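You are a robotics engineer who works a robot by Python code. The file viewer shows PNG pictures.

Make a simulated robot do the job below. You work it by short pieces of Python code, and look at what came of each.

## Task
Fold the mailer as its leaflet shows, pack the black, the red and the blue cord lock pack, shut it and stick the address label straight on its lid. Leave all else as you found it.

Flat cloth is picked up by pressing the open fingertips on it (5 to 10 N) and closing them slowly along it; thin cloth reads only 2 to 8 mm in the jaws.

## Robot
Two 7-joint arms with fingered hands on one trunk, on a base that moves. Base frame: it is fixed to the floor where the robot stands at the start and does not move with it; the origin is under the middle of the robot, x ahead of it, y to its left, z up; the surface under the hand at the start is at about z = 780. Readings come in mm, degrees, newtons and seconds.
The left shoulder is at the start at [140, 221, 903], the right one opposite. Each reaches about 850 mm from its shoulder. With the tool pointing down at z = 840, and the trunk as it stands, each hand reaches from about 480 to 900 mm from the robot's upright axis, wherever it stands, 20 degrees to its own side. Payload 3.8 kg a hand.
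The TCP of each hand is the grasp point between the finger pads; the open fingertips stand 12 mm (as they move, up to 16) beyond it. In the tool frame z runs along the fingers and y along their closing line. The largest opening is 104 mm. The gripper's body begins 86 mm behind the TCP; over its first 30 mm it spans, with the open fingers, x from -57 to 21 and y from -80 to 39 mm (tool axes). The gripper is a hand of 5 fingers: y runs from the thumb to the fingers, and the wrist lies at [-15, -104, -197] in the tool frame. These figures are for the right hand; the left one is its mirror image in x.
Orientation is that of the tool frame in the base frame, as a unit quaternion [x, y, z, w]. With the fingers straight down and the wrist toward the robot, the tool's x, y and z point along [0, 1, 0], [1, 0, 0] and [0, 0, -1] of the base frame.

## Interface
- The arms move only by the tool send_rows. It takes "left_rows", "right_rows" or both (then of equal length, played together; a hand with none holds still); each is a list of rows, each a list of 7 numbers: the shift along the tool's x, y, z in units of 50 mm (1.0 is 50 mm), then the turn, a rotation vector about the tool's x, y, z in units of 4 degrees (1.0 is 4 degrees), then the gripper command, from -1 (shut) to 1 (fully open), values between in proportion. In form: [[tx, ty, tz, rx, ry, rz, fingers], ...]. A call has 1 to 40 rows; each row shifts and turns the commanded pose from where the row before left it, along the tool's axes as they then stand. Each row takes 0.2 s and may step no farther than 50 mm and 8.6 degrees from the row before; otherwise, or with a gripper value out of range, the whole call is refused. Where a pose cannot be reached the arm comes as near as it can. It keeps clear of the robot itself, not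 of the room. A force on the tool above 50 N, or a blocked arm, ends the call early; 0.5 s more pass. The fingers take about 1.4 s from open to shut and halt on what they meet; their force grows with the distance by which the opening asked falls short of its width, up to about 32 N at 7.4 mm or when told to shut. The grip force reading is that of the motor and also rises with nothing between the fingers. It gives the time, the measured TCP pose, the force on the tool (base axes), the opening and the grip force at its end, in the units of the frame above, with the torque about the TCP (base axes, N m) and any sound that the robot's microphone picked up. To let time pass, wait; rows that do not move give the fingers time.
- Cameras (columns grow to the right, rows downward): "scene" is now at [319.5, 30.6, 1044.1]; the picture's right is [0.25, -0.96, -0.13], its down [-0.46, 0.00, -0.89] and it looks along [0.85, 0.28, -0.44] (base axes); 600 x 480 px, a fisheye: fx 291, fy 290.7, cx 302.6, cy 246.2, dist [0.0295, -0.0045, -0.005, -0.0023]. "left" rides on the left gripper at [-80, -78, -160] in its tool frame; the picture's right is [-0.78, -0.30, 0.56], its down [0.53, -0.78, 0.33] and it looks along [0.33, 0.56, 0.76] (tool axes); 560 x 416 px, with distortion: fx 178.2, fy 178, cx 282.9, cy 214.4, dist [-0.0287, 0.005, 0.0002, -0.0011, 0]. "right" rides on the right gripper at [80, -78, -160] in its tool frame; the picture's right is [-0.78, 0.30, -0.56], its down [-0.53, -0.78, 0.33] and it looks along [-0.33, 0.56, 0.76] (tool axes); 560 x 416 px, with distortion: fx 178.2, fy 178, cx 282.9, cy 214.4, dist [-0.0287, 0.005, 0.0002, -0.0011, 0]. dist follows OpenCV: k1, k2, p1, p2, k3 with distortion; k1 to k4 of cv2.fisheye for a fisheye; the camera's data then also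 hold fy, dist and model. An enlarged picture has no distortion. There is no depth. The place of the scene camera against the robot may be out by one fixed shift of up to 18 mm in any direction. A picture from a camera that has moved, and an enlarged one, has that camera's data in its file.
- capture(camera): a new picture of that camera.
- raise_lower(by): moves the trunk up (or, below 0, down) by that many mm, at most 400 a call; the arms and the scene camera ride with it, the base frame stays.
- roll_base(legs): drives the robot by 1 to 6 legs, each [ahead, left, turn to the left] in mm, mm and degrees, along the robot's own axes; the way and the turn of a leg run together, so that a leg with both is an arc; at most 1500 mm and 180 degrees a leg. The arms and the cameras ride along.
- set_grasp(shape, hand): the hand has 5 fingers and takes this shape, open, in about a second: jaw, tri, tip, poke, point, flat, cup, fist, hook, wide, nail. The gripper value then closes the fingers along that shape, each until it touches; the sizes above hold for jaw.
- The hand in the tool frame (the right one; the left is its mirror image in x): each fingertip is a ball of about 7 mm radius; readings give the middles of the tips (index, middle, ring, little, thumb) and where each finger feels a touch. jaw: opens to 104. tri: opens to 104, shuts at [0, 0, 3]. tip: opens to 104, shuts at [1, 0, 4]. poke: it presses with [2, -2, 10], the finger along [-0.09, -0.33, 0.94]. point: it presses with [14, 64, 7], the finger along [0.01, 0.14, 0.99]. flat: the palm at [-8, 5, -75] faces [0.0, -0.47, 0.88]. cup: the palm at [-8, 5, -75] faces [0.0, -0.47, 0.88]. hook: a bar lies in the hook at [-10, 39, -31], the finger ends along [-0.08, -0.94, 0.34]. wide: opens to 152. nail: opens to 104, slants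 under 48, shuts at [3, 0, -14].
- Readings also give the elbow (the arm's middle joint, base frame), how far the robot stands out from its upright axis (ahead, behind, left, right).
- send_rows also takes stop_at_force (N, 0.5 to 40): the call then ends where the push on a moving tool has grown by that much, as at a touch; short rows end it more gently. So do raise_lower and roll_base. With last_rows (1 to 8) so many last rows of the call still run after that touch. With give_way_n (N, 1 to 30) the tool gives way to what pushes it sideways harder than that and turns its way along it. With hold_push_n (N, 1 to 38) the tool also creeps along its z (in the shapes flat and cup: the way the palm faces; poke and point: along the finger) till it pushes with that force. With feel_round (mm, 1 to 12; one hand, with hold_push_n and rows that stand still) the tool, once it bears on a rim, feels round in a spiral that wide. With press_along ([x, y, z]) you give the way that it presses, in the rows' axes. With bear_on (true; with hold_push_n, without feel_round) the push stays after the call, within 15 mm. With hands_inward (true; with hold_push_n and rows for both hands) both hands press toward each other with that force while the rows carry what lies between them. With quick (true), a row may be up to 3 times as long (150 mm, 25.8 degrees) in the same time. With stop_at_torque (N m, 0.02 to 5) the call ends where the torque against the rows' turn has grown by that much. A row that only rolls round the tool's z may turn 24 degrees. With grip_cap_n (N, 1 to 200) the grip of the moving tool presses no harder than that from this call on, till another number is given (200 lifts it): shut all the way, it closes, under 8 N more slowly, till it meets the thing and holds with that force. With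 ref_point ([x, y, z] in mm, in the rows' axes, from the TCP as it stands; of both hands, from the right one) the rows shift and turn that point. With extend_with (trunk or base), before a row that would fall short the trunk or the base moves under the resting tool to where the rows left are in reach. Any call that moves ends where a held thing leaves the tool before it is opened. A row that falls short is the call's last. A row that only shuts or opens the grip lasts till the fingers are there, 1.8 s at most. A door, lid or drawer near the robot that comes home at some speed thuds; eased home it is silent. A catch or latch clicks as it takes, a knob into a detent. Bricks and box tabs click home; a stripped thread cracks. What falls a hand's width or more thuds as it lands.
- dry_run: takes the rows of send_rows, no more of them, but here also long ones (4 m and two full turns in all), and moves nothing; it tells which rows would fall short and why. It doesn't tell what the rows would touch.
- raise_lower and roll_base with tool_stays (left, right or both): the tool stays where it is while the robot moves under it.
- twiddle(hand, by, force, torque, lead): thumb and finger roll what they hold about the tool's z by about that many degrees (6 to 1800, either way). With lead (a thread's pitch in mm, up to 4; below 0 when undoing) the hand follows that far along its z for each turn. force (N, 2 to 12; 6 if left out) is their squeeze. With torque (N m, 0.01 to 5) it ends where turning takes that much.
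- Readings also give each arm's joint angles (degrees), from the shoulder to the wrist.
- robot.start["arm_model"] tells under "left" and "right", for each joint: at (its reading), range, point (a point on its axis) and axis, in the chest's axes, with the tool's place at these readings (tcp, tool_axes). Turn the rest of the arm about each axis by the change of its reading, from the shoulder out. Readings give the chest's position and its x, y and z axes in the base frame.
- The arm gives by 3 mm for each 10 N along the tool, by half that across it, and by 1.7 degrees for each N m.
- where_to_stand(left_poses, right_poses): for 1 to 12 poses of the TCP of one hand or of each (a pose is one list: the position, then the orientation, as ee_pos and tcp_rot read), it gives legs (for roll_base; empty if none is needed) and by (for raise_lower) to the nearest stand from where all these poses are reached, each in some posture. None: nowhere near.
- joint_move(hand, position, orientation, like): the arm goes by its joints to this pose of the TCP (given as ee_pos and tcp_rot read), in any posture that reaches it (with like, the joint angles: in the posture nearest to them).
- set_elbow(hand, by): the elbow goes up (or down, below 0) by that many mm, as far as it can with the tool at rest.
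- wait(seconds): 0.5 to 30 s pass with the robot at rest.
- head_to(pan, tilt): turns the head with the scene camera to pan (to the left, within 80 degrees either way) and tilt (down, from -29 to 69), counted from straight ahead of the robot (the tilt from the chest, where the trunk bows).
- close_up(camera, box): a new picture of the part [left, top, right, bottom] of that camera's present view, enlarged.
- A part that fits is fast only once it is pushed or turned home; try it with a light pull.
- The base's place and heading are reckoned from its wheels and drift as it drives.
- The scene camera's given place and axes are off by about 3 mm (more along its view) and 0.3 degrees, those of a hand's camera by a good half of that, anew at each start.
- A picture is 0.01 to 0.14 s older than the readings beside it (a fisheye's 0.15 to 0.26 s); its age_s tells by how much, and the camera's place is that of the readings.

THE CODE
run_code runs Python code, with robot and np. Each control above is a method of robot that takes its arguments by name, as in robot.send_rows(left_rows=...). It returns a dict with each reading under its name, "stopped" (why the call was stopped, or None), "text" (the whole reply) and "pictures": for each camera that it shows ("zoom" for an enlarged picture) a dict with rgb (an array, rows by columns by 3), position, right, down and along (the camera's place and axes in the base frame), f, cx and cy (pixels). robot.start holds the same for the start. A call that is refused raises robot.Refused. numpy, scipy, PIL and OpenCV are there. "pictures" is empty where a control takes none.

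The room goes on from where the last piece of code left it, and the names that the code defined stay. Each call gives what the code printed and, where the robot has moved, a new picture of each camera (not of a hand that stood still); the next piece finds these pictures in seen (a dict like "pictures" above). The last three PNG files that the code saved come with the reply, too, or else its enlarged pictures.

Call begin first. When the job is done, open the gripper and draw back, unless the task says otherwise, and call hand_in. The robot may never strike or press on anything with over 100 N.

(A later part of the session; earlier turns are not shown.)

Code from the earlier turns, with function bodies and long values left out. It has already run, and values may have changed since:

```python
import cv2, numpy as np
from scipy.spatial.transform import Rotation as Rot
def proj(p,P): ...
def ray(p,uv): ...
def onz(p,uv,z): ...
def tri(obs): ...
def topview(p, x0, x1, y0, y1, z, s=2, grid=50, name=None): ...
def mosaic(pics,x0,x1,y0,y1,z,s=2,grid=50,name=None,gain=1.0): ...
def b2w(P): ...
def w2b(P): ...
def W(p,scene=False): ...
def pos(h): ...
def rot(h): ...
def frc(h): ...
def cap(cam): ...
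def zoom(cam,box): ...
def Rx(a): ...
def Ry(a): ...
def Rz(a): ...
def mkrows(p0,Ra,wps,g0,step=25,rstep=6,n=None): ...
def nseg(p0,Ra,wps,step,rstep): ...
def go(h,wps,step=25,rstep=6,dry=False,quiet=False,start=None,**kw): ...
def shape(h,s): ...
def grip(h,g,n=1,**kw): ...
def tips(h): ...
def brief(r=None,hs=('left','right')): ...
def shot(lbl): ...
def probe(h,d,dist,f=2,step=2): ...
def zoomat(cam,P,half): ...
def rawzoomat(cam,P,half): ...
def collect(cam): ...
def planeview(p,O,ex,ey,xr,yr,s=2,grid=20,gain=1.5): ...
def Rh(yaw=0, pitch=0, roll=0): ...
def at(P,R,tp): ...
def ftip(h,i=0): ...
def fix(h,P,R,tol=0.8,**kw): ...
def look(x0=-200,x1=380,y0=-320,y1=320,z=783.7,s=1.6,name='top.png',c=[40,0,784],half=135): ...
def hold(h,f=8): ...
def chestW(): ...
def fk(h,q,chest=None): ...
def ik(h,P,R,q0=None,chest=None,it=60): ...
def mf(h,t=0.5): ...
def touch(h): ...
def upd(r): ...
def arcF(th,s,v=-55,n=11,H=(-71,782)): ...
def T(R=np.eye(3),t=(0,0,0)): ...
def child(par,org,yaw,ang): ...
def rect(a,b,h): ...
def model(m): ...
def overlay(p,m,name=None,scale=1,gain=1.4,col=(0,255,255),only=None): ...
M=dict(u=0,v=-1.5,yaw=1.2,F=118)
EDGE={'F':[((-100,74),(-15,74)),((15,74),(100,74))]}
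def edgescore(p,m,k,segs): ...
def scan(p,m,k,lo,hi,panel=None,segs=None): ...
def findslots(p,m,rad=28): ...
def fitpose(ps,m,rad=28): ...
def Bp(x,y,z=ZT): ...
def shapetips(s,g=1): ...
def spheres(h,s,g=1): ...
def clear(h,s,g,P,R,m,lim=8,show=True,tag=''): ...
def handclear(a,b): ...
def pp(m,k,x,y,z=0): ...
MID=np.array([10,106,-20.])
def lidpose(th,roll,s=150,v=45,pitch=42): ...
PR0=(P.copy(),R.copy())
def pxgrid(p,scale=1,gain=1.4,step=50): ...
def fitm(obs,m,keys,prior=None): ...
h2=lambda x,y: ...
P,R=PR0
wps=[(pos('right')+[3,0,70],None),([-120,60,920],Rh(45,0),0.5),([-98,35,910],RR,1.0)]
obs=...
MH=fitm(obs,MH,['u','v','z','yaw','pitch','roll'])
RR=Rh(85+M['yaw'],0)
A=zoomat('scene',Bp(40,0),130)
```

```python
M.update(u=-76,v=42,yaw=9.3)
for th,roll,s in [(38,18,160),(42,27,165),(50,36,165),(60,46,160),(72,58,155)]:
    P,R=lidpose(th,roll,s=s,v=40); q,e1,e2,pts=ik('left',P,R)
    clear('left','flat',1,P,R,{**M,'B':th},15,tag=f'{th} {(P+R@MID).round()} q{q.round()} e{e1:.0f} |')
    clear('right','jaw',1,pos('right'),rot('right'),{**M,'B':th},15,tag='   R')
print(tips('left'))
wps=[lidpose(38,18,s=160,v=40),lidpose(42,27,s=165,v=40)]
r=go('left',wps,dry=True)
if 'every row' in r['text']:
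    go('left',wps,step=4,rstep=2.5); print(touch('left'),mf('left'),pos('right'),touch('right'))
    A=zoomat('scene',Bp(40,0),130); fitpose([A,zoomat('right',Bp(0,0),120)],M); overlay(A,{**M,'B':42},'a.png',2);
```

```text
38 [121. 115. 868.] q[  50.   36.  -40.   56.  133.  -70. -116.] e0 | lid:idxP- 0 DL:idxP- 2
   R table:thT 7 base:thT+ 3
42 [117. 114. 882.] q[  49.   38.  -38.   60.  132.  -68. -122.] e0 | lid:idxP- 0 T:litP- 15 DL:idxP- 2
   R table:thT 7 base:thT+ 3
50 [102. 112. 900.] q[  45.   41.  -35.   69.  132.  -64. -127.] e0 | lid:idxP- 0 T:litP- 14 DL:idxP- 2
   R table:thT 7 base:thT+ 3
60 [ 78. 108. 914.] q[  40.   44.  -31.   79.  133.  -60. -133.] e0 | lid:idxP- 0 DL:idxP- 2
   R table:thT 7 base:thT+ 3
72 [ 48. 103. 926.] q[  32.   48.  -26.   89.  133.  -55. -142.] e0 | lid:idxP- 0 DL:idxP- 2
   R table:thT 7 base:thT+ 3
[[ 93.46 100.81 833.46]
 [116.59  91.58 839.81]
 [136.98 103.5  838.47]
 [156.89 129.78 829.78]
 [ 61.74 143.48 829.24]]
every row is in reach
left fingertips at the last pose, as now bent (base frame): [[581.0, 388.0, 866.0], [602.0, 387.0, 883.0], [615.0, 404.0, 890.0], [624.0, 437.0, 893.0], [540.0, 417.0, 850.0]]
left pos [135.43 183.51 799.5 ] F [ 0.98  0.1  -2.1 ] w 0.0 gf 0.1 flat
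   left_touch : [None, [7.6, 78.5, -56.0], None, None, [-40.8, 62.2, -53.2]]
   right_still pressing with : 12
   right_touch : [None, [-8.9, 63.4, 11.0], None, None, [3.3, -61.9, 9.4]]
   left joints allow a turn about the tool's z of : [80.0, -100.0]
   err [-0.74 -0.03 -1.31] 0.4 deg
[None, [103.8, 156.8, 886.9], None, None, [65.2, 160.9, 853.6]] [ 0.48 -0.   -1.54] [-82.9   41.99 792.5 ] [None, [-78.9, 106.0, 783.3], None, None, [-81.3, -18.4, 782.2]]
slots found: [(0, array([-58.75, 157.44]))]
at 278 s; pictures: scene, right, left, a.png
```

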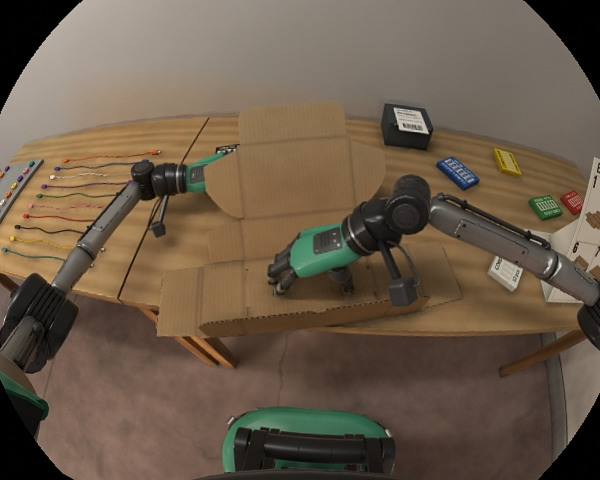

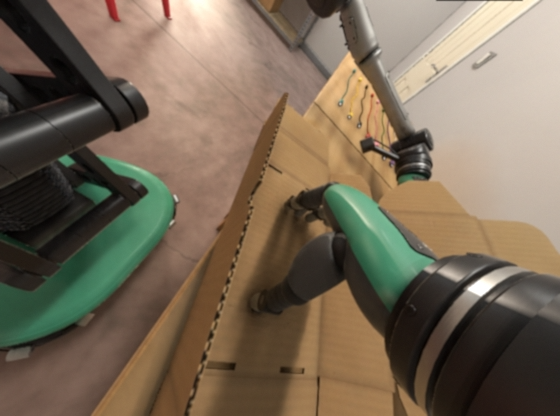

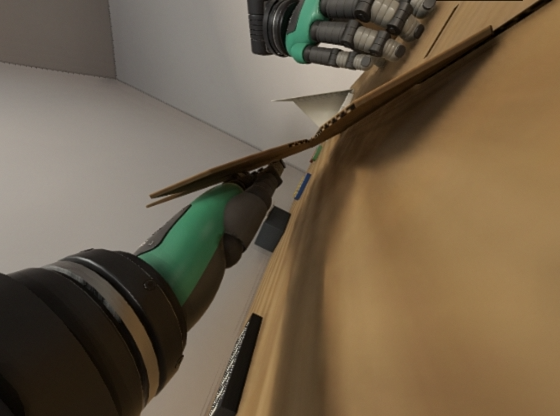

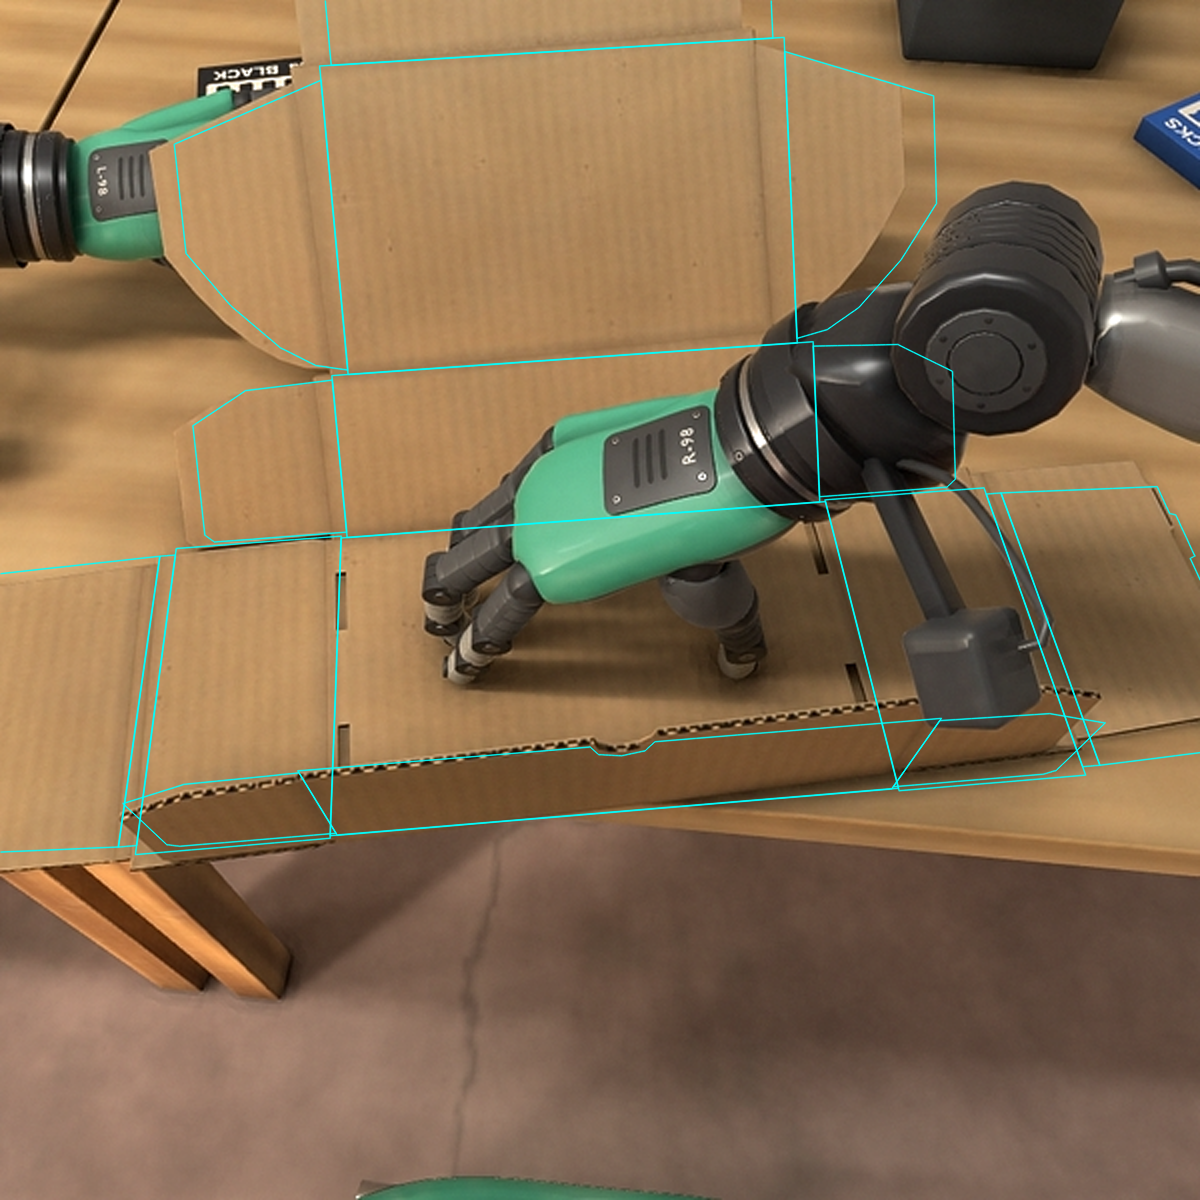

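```python
obs=[(A,h2(341,601),'base',(36,106.2)),(A,h2(819,550),'base',(36,-106.2)),(A,h2(131,866),'L',(-69.5,75)),(A,h2(1137,463),'R2',(-63,73)),(A,h2(150,152),'DL',(105,66)),(A,h2(755,30),'lid',(102,134)),(A,h2(173,431),'BL',(56,64))]
M=fitm(obs,{**M,'B':42},['u','v','yaw','B','lid']); M['lid']=0
wps=[]
for th,roll,s in [(50,38,165),(60,50,160),(70,62,155),(80,73,150)]:
    P,R=lidpose(th,roll,s=s,v=35); wps.append((P,R))
    clear('right','jaw',1,pos('right'),rot('right'),{**M,'B':th+3},15,tag='   R')
r=go('left',wps,dry=True)
if 'every row' in r['text']:
    go('left',wps,step=6,rstep=3); print(touch('left'),mf('left'),pos('right'),touch('right'))
    A=zoomat('scene',Bp(40,0,860),150); overlay(A,{**M,'B':80},'a.png',2);
```

```text
{'u': np.float64(-73.4), 'v': np.float64(45.1), 'yaw': np.float64(11.4), 'B': np.float64(45.4), 'lid': np.float64(-5.9)} res [0.7 1.7 1.1 0.9 0.5 0.4 1.2]
   R table:thT 1 base:thT+ -3
   R table:thT 1 base:thT+ -3
   R table:thT 1 base:thT+ -3
   R table:thT 1 base:thT+ -3
every row is in reach
left fingertips at the last pose, as now bent (base frame): [[514.0, 355.0, 909.0], [519.0, 346.0, 931.0], [521.0, 358.0, 952.0], [523.0, 387.0, 970.0], [489.0, 392.0, 880.0]]
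left pos [ 91.19 180.41 897.8 ] F [2.02 1.01 0.  ] w 0.0 gf 0.0 flat
   left_touch : [None, [7.9, 79.5, -58.1], None, None, None]
   right_still pressing with : 12
   right_touch : [None, [-8.4, 61.8, 11.0], None, None, [2.7, -59.6, 8.7]]
   left joints allow a turn about the tool's z of : [230.0, -150.0]
   err [ 0.88 -0.11  3.42] 0.2 deg
[None, [7.2, 142.7, 933.7], None, None, None] [ 1.11 -0.02 -0.87] [-83.06  42.46 792.8 ] [None, [-78.8, 104.6, 783.3], None, None, [-81.7, -18.3, 782.3]]
at 285 s; pictures: scene, left, a.png
```

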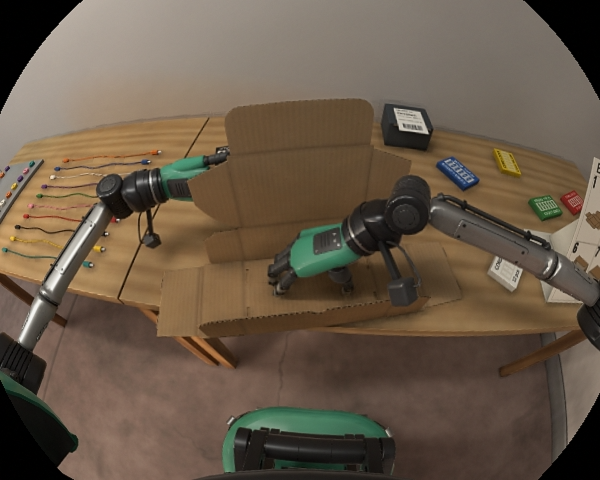

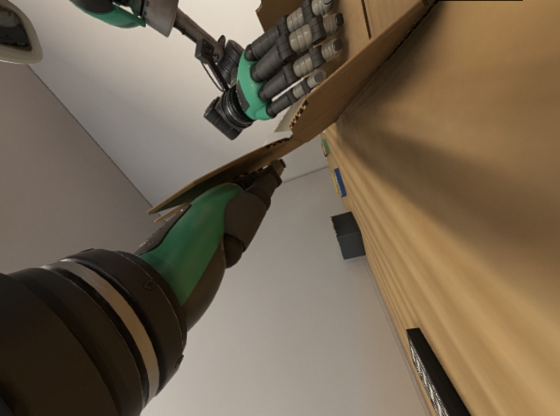

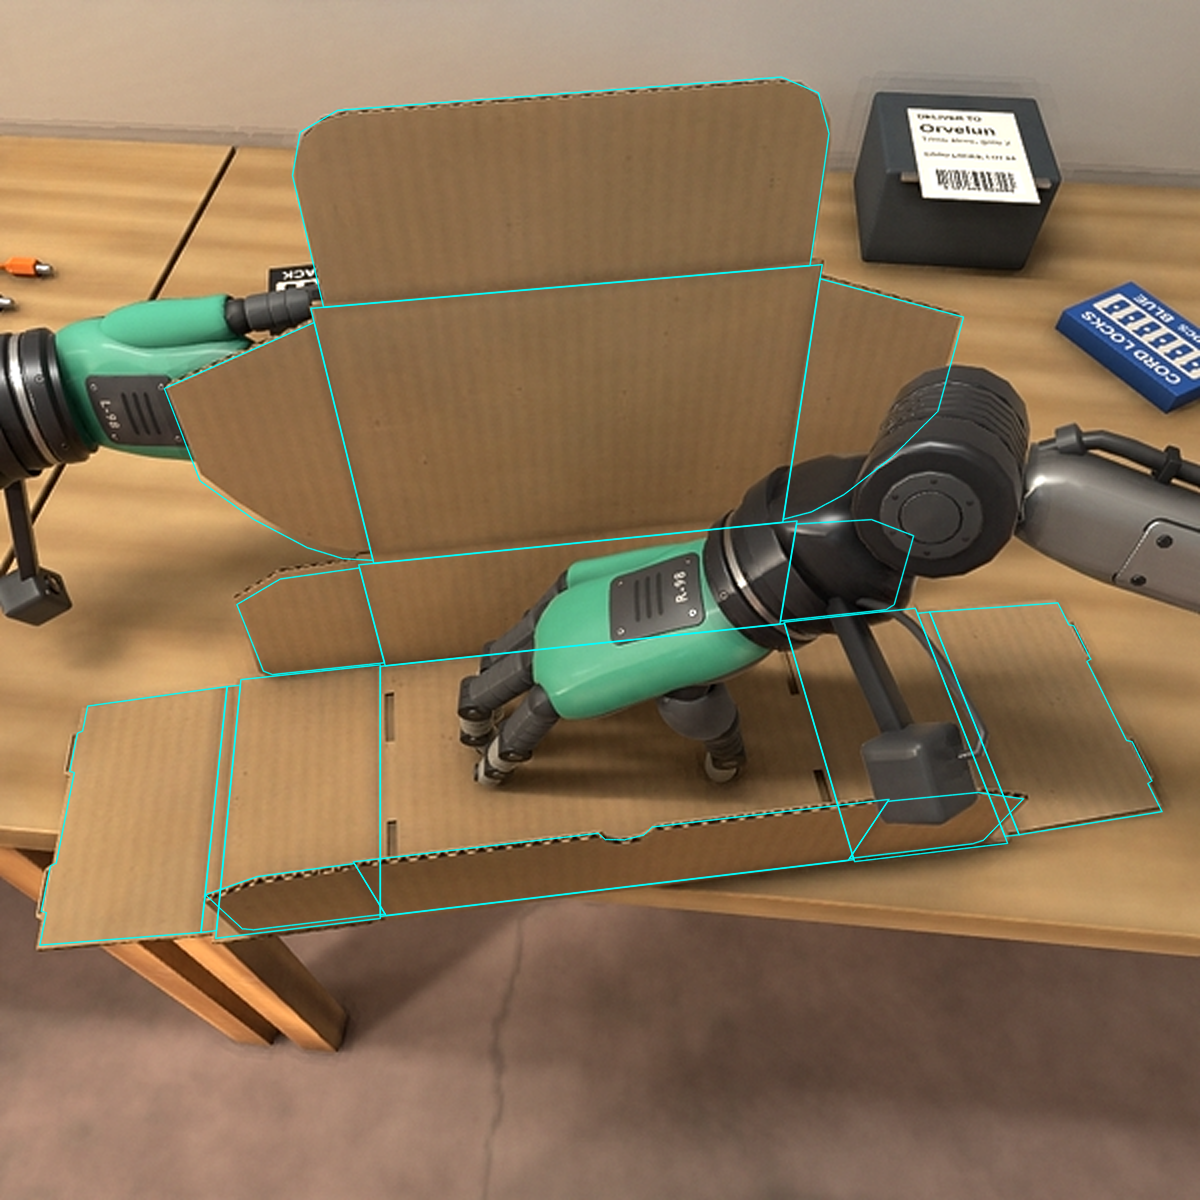

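```python
go('left',[lidpose(68,60,s=160,v=35),lidpose(56,47,s=165,v=35)],step=8,rstep=3,quiet=True); print(touch('left'))
RR=Rh(88+M['yaw'],0); PH=Bp(-15,-203,800)
wps=[(Bp(-8,0,880),None),(Bp(-15,-203,870),RR,0.55),(PH+[0,0,8],RR)]
r=go('right',wps,dry=True)
for th in (100,120): clear('right','jaw',0.55,PH-[0,0,7],RR,{**M,'B':th},25,tag=th)
print(ik('right',PH,RR)[3][[3,5]])
if 'every row' in r['text']:
    go('right',wps,step=15); probe('right',[0,0,-1],20,f=3); hold('right',18); print(touch('right'))
    A=zoomat('scene',Bp(40,0,860),150); overlay(A,{**M,'B':56},'a.png',2);
```

```text
[None, [69.9, 157.4, 918.2], None, None, None]
every row is in reach
right fingertips at the last pose, as now bent (base frame): [[497.0, 123.0, 802.0], [513.0, 131.0, 801.0], [526.0, 139.0, 805.0], [542.0, 144.0, 824.0], [556.0, 24.0, 806.0]]
100 table:midT 2 BR:litP+ 19 R:midT+ -2 R1:midT+ 24 R2:thT+ -1
120 table:midT 2 BR:litP+ -0 R:midT+ -2 R1:midT+ 24 R2:thT+ -1 DR:ringP+ 11
[[-280.38 -450.16 1034.73]
 [ -16.04 -257.41  997.21]]
right pos [ -48.85 -157.56  805.7 ] F [-0.41  0.35  0.  ] w 82.3 gf 0.0 jaw
   right joints allow a turn about the tool's z of : [190.0, -140.0]
   err [-0.87 -0.7  -2.3 ] 1.7 deg
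probe stopped in row 7 (right hand): the force on the tool changed by as much as was asked; the commanded pose now lies on the row's line, as far along as the tool got pos [ -47.52 -158.95  796.1 ] F [ 0.16 -1.11  0.9 ] tip [ -60.56 -113.87  790.34]
right pos [ -48.41 -158.13  795.2 ] F [-1.96 -2.09 16.2 ] w 81.6 gf 0.0 jaw
   left_mean force : [0.7, 0.11, -0.05]
   left_touch : [None, [10.2, 99.3, -38.1], None, None, None]
   right_mean force : [-0.31, -2.0, 12.95]
   right_still pressing with : 18
   right_touch : [None, [-8.4, 46.7, 11.4], None, None, None]
   right joints allow a turn about the tool's z of : [190.0, -140.0]
[None, [-47.4, -110.7, 783.6], None, None, None]
at 299 s; pictures: scene, right, left, a.png
```

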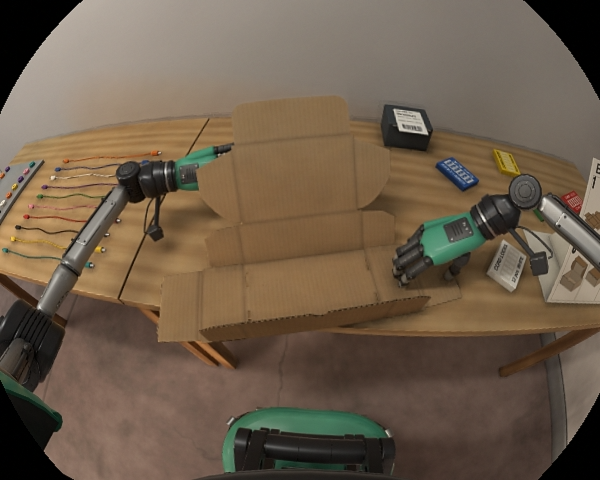

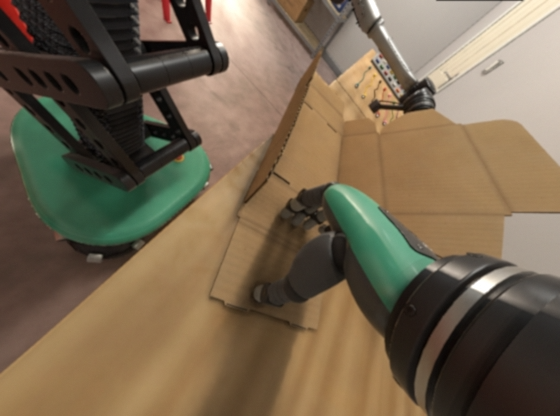

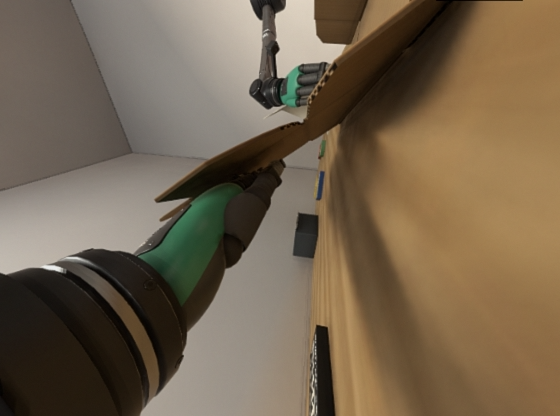

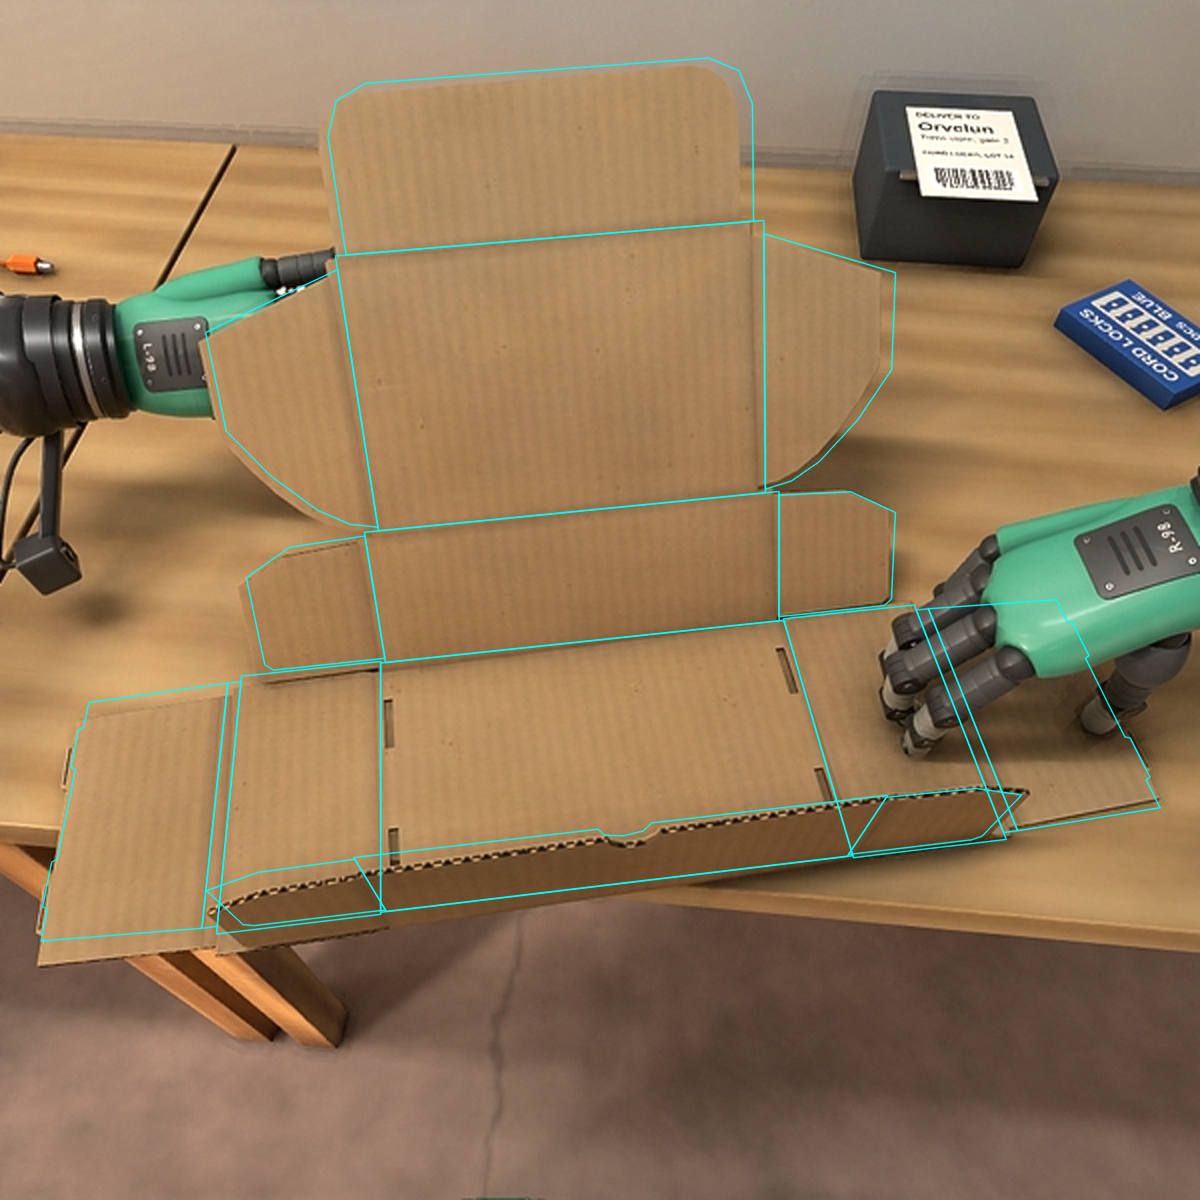

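```python
go('right',[(pos('right')+[0,0,8],Rh(88+M['yaw'],2))],step=5,quiet=True); fix('right',Bp(-17,-203,803),Rh(88+M['yaw'],2),tol=0)
probe('right',[0,0,-1],20,f=3); hold('right',18); print(touch('right'))
A=zoomat('scene',Bp(0,0),110); fitpose([A],M,rad=15)
wps=[lidpose(th,roll,s=s,v=30) for th,roll,s in [(68,60,165),(80,72,165),(92,82,165),(104,90,165),(116,97,165)]]
r=go('left',wps,dry=True)
if 'every row' in r['text']:
    go('left',wps[:3],step=6,rstep=3); print(touch('left'),mf('left'),pos('right'),touch('right'))
    A=zoomat('scene',Bp(40,0,860),170); overlay(A,{**M,'B':92},'a.png',2);
```

```text
probe stopped in row 6 (right hand): the force on the tool changed by as much as was asked; the commanded pose now lies on the row's line, as far along as the tool got pos [ -51.38 -155.67  795.2 ] F [-0.92  0.41  1.2 ] tip [ -65.03 -108.65  792.68]
right pos [ -50.9  -156.77  793.6 ] F [-1.42 -0.16 16.7 ] w 80.0 gf 0.1 jaw
   left_mean force : [0.42, 0.25, -0.15]
   left_touch : [None, [10.2, 99.0, -38.0], None, None, None]
   right_mean force : [-1.08, 0.73, 13.92]
   right_still pressing with : 18
   right_touch : [None, [-8.6, 49.0, 12.2], None, None, [4.0, -55.5, 10.6]]
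   right joints allow a turn about the tool's z of : [200.0, -140.0]
[None, [-50.4, -106.8, 782.3], None, None, [-45.8, -212.0, 782.0]]
pose [-77.72  43.02  13.51] slots [0, 1] res 0.7
every row is in reach
left fingertips at the last pose, as now bent (base frame): [[435.0, 303.0, 920.0], [434.0, 290.0, 941.0], [428.0, 297.0, 962.0], [421.0, 322.0, 986.0], [420.0, 346.0, 892.0]]
left pos [ 57.68 174.07 927.2 ] F [ 0.13  1.01 -0.5 ] w 0.0 gf 0.1 flat
   right_still pressing with : 18
   right_touch : [None, [-8.0, 46.9, 11.7], None, None, [4.1, -55.0, 11.0]]
   left joints allow a turn about the tool's z of : [220.0, -130.0]
   err [ 0.96  0.69 -0.08] 0.1 deg
None [ 0.61  0.53 -0.08] [ -51.31 -158.01  794.4 ] [None, [-49.8, -108.6, 783.0], None, None, [-46.6, -212.0, 783.0]]
at 311 s; pictures: scene, right, left, a.png
```

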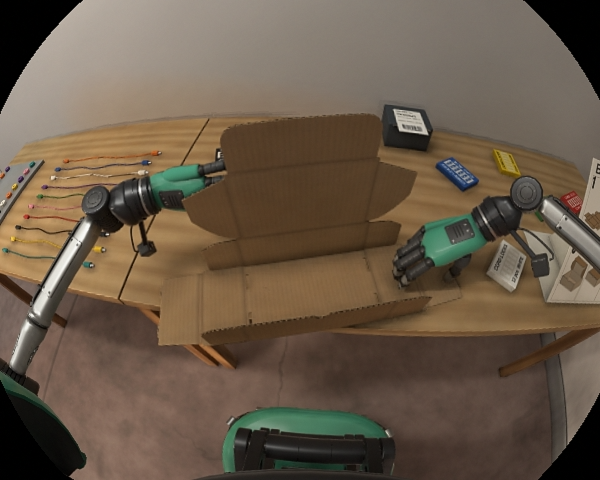

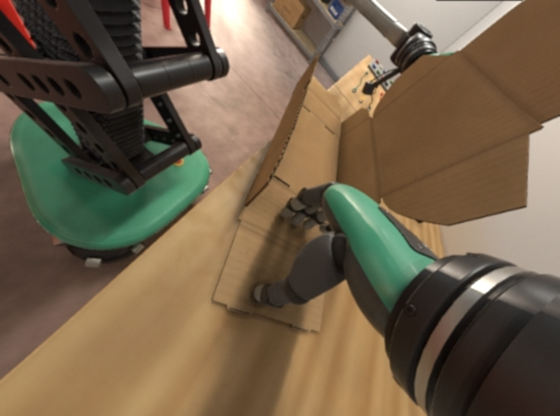

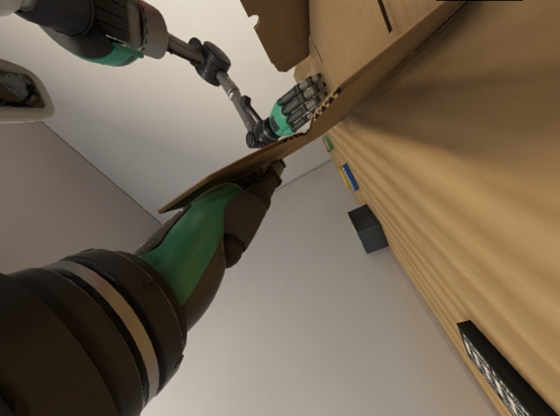

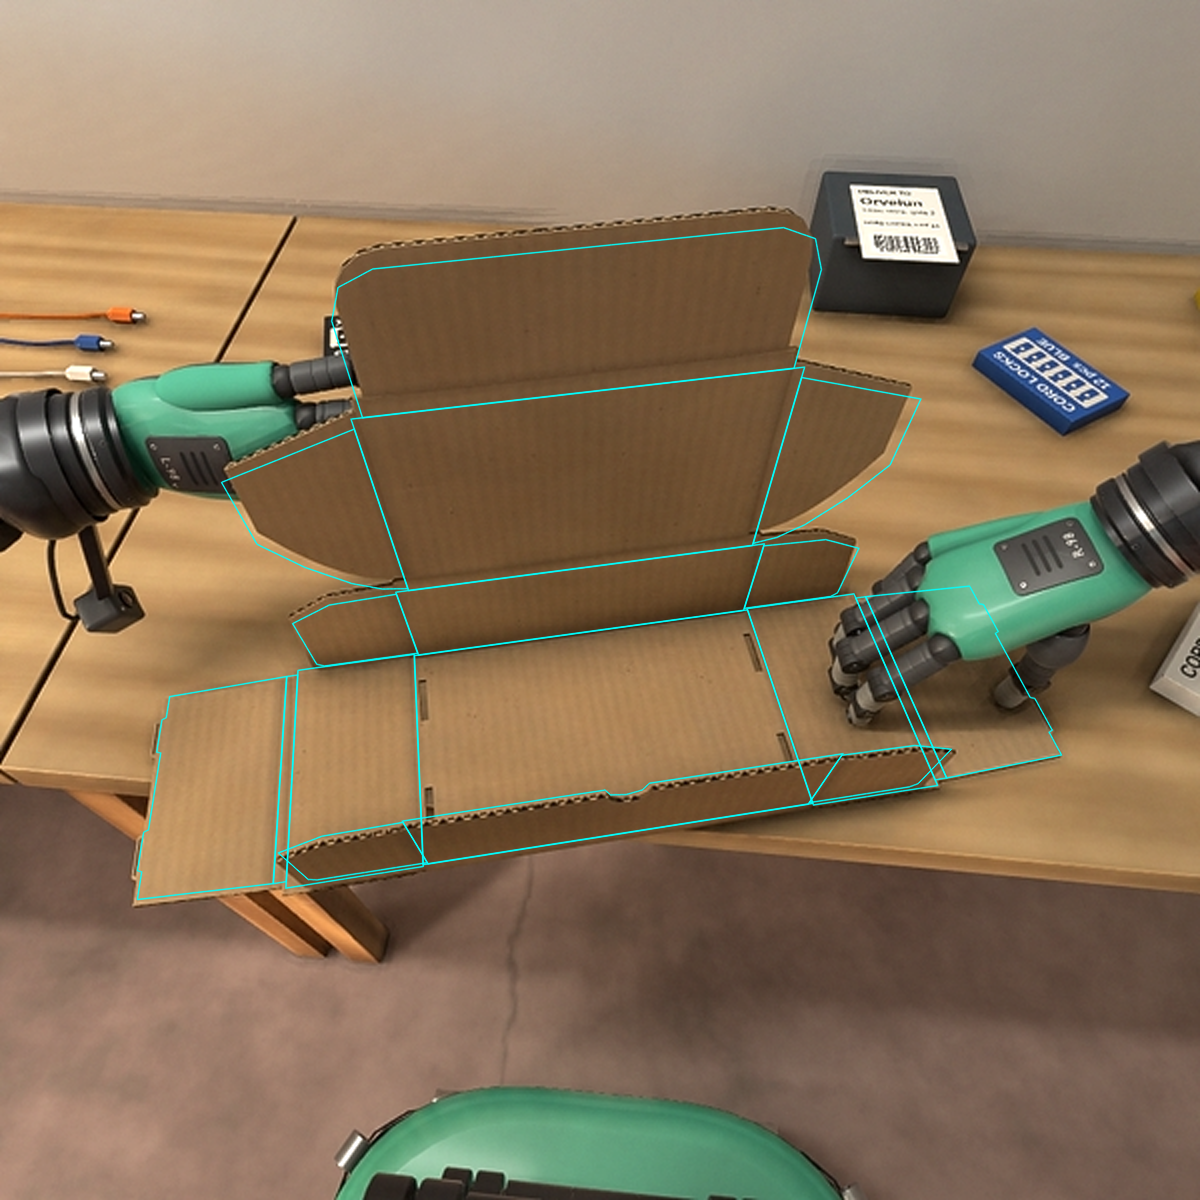

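```python
wps=[lidpose(th,roll,s=s,v=30,pitch=46) for th,roll,s in [(104,90,160),(117,98,155)]]
r=go('left',wps,dry=True)
go('left',wps,step=6,rstep=3); print(touch('left'),mf('left'),pos('right'),touch('right'))
EDGE['Bear']=[((72,5),(70,38))]
A=zoomat('scene',Bp(0,0,860),170); overlay(A,{**M,'B':115,'lid':2},'a.png',2);overlay(cap('right'),{**M,'B':115,'lid':2},'b.png',2);
```

```text
every row is in reach
left fingertips at the last pose, as now bent (base frame): [[436.0, 302.0, 908.0], [437.0, 290.0, 931.0], [427.0, 296.0, 951.0], [422.0, 320.0, 974.0], [423.0, 347.0, 882.0]]
left pos [  0.07 154.24 931.9 ] F [ 0.38 -0.13 -0.2 ] w 96.0 gf 0.1 flat
   left_touch : [[-14.3, 90.7, -42.2], None, None, None, None]
   right_still pressing with : 18
   right_touch : [None, [-9.1, 48.0, 12.0], None, None, [4.5, -54.6, 11.3]]
   left joints allow a turn about the tool's z of : [80.0, -130.0]
   err [-0.55  0.65  0.73] 0.4 deg
[[-81.1, 100.6, 904.6], None, None, None, None] [0.95 0.69 0.85] [ -51.31 -158.01  794.1 ] [None, [-49.2, -108.9, 783.4], None, None, [-47.2, -212.0, 784.6]]
at 314 s; pictures: scene, left, a.png, b.png
```

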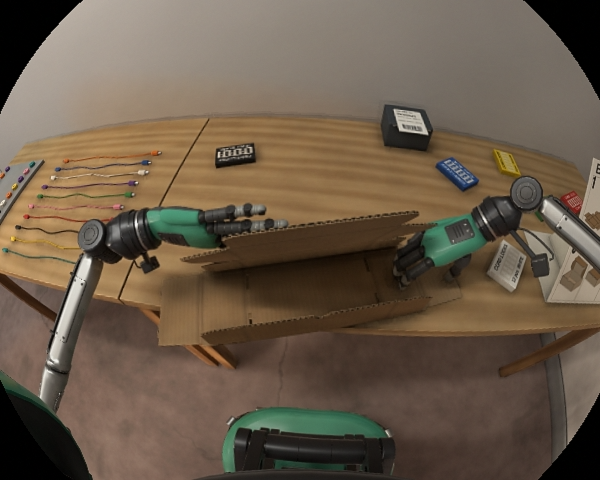

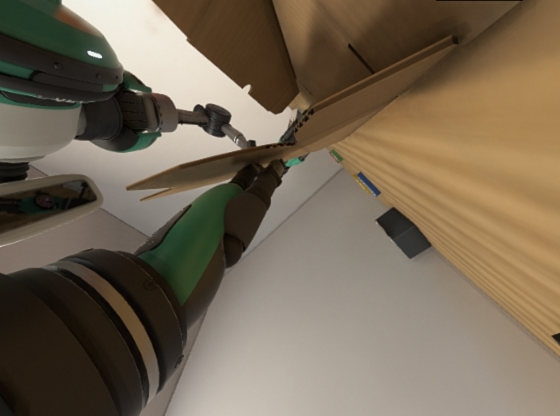

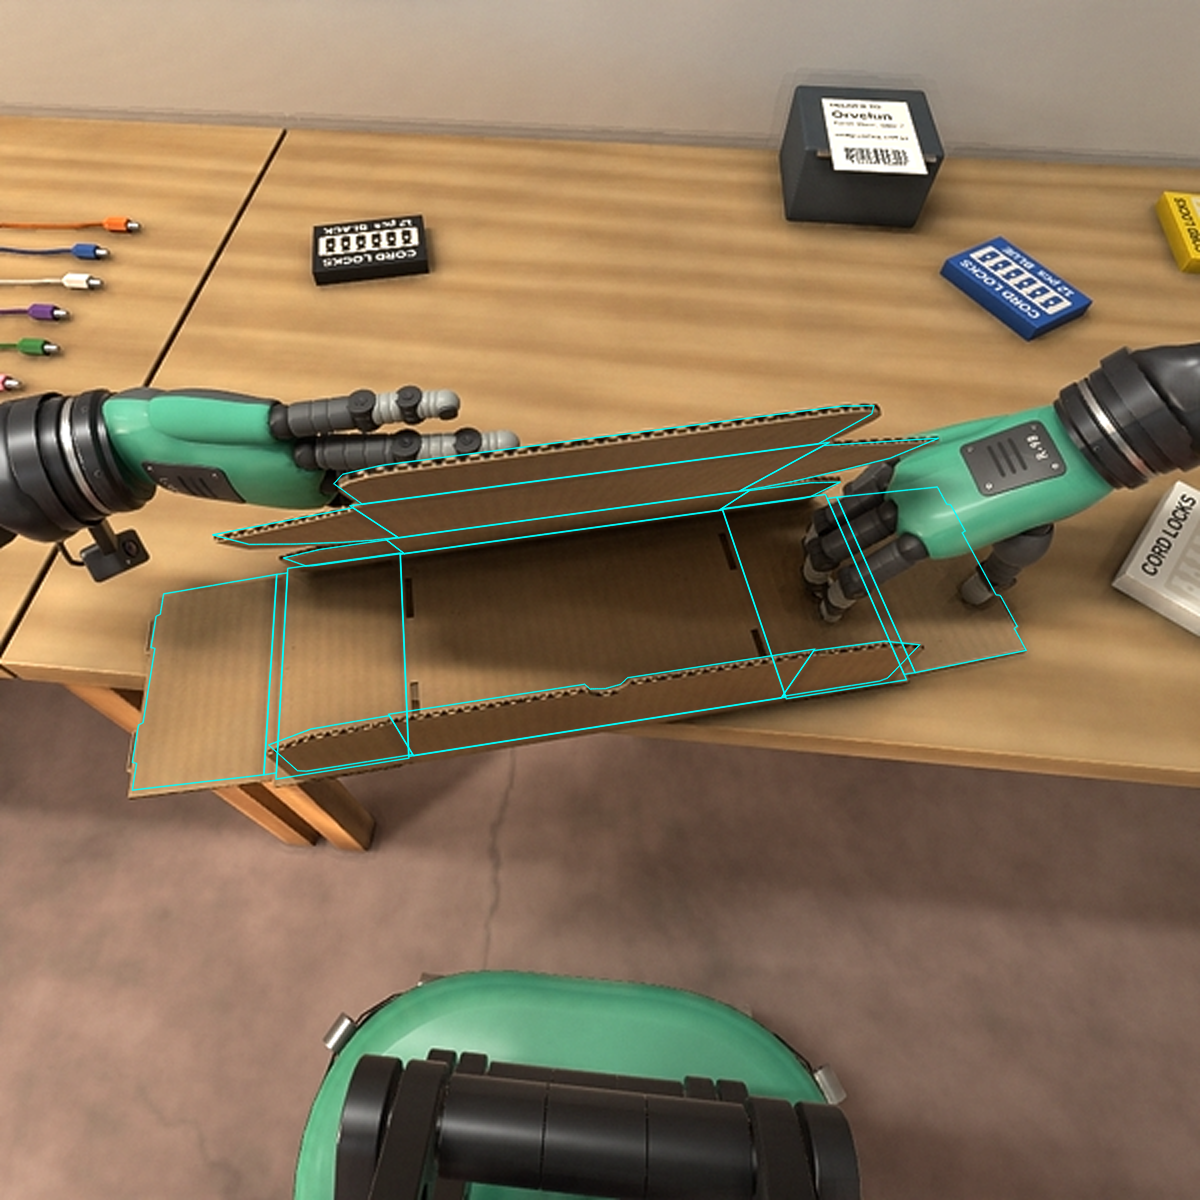

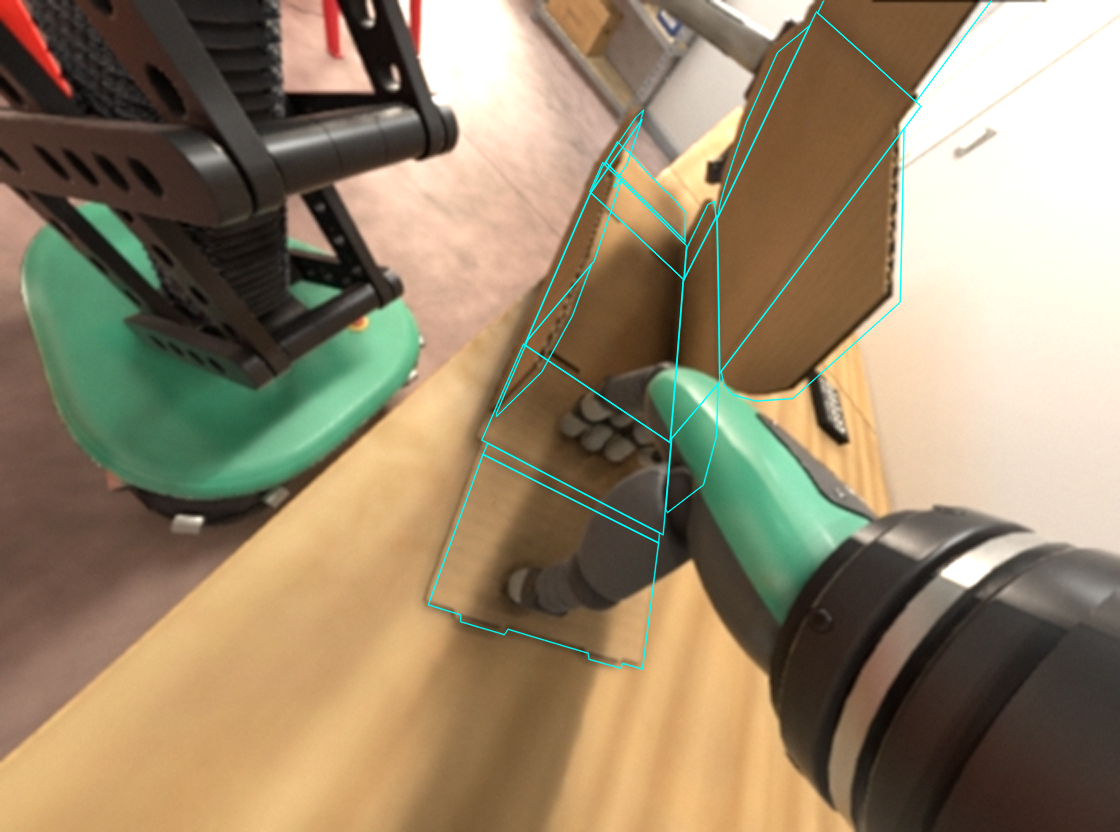

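```python
upd(robot.wait(seconds=6))
wps=[lidpose(th,roll,s=s,v=30,pitch=44) for th,roll,s in [(104,90,158),(90,80,160),(76,70,165)]]
go('left',wps,step=6,rstep=3,quiet=True); upd(robot.wait(seconds=4))
EDGE['T']=[((-70,70),(70,70))]
A=zoomat('scene',Bp(20,0,860),160); fitpose([A],M,rad=15)
b=scan(A,M,'B',70,105,panel='T',segs=EDGE['T']); print('B by tuck edge',b)
print('B by ears',scan(A,M,'B',70,105,panel='BL',segs=[((72,5),(70,38))]),scan(A,M,'B',70,105,panel='BR',segs=[((-72,5),(-70,38))]),'F',scan(A,M,'F',70,105))
M['B']=b
overlay(A,M,'a.png',2);overlay(cap('left'),M,'b.png',2);
```

```text
pose [-79.    43.29  13.88] slots [0, 1] res 0.8
B by tuck edge 89.0
B by ears 89.0 89.0 F 88.5
at 329 s; pictures: scene, left, a.png, b.png
```

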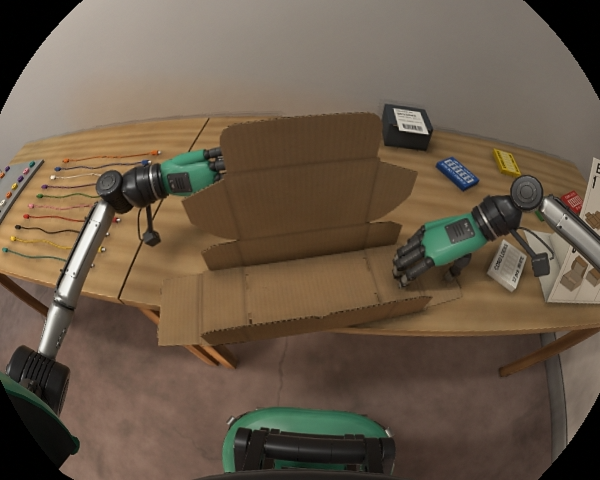

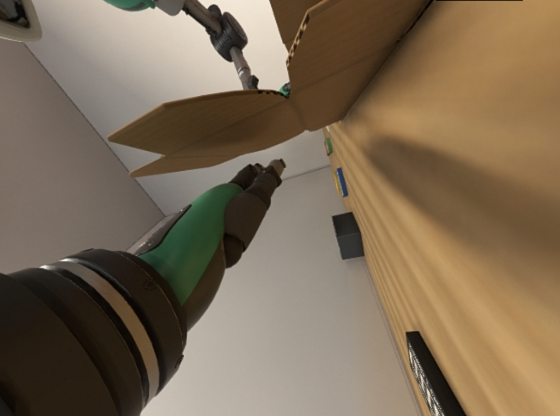

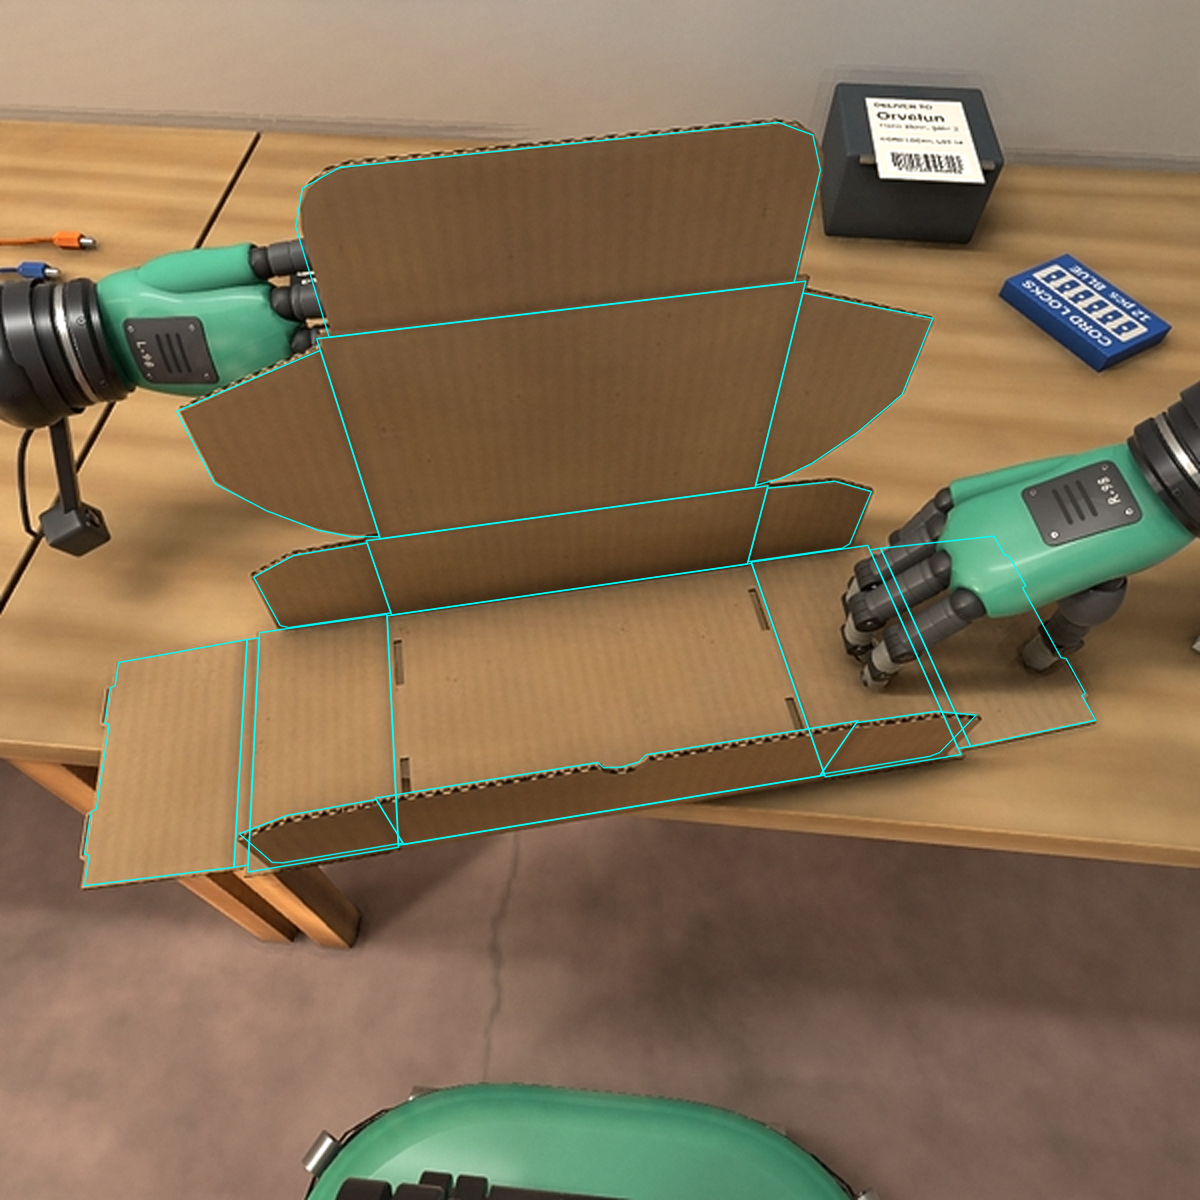

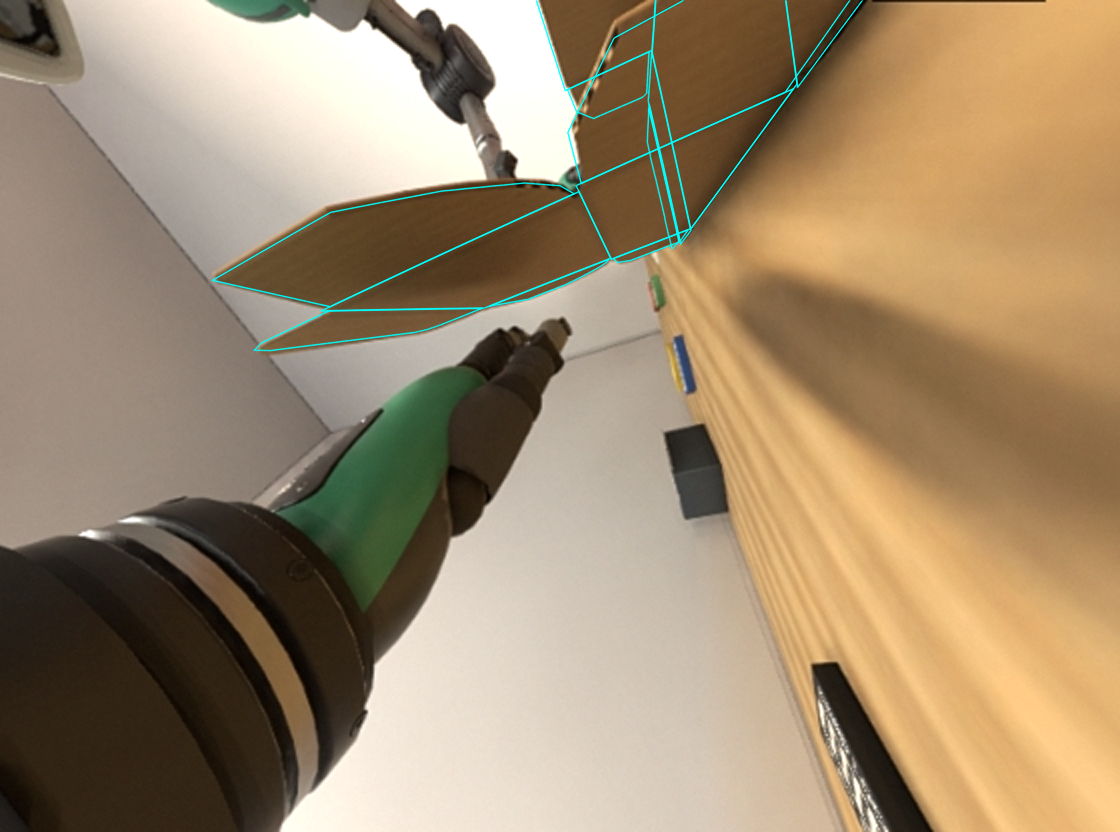

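```python
PT={'left':np.array([-13.8,63,0.]),'right':np.array([13.8,63,0.])}
def settle(h,P,R,tol=1.0):
    if np.linalg.norm(pos(h)-P)>tol or np.degrees(Rot.from_matrix(R.T@rot(h)).magnitude())>0.6: go(h,[(P,R)],quiet=True)
def earpose(h,k,phi,s=48,z=814,pitch=28,dyaw=0,n=11):
    sv=1 if k[1]=='L' else -1; su=1 if k[0]=='B' else -1; f=np.radians(phi)
    x=su*(68.5-s*np.sin(f)+n*np.cos(f)); y=sv*(109.3+s*np.cos(f)+n*np.sin(f))
    return at(Bp(x,y,z),Rh(M['yaw']-90*sv+dyaw*sv,pitch),PT[h])
# retreat from behind the lid
P,R=lidpose(76,70,s=165,v=190); 
wps=[(P,R),at(Bp(80,250,900),Rh(M['yaw']-90,35),MID)]
r=go('left',wps,dry=True)
go('left',wps,step=15,quiet=True)
shape('left','point')
for phi in (-12,0,20,45,70,90,105,120):
    clear('left','point',1,*earpose('left','BL',phi),{**M,'BL':max(phi,0)},12,tag=phi)
P,R=earpose('left','BL',-14)
wps=[(P+Rz(M['yaw'])@[0,45,10],R),(P,R)]
r=go('left',wps+[earpose('left','BL',a) for a in range(0,121,15)],dry=True)
go('left',wps,step=15); settle('left',P,R)
```

```text
every row is in reach
left fingertips at the last pose, as now bent (base frame): [[346.0, 509.0, 899.0], [371.0, 512.0, 895.0], [384.0, 531.0, 899.0], [389.0, 564.0, 892.0], [298.0, 532.0, 895.0]]
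-12 BL:idxT- 9
0 BL:idxT- -1
20 BL:idxT- -1 L2:thM+ 10
45 BL:idxT- -1 L2:thM+ 10
70 BL:idxT- -0 L:thM+ 11 L1:thM+ 10 L2:thM+ 10
90 BL:idxT- -0 L:thM+ 10
105 BL:idxT- 0 L:thM+ 10
120 BL:idxT- 0 L:thM+ 10
every row is in reach
left fingertips at the last pose, as now bent (base frame): [[406.0, 351.0, 816.0], [379.0, 438.0, 828.0], [388.0, 449.0, 830.0], [399.0, 458.0, 835.0], [381.0, 382.0, 825.0]]
left pos [-26.06 271.79 785.1 ] F [ 0.7  -0.13 -0.9 ] w 96.1 gf 0.1 point
   right_still pressing with : 18
   right_touch : [None, [-8.2, 48.5, 11.8], None, None, [3.8, -54.4, 10.1]]
   left joints allow a turn about the tool's z of : [120.0, -90.0]
   err [1.59 0.65 0.68] 0.5 deg
at 339 s; pictures: scene, left
```

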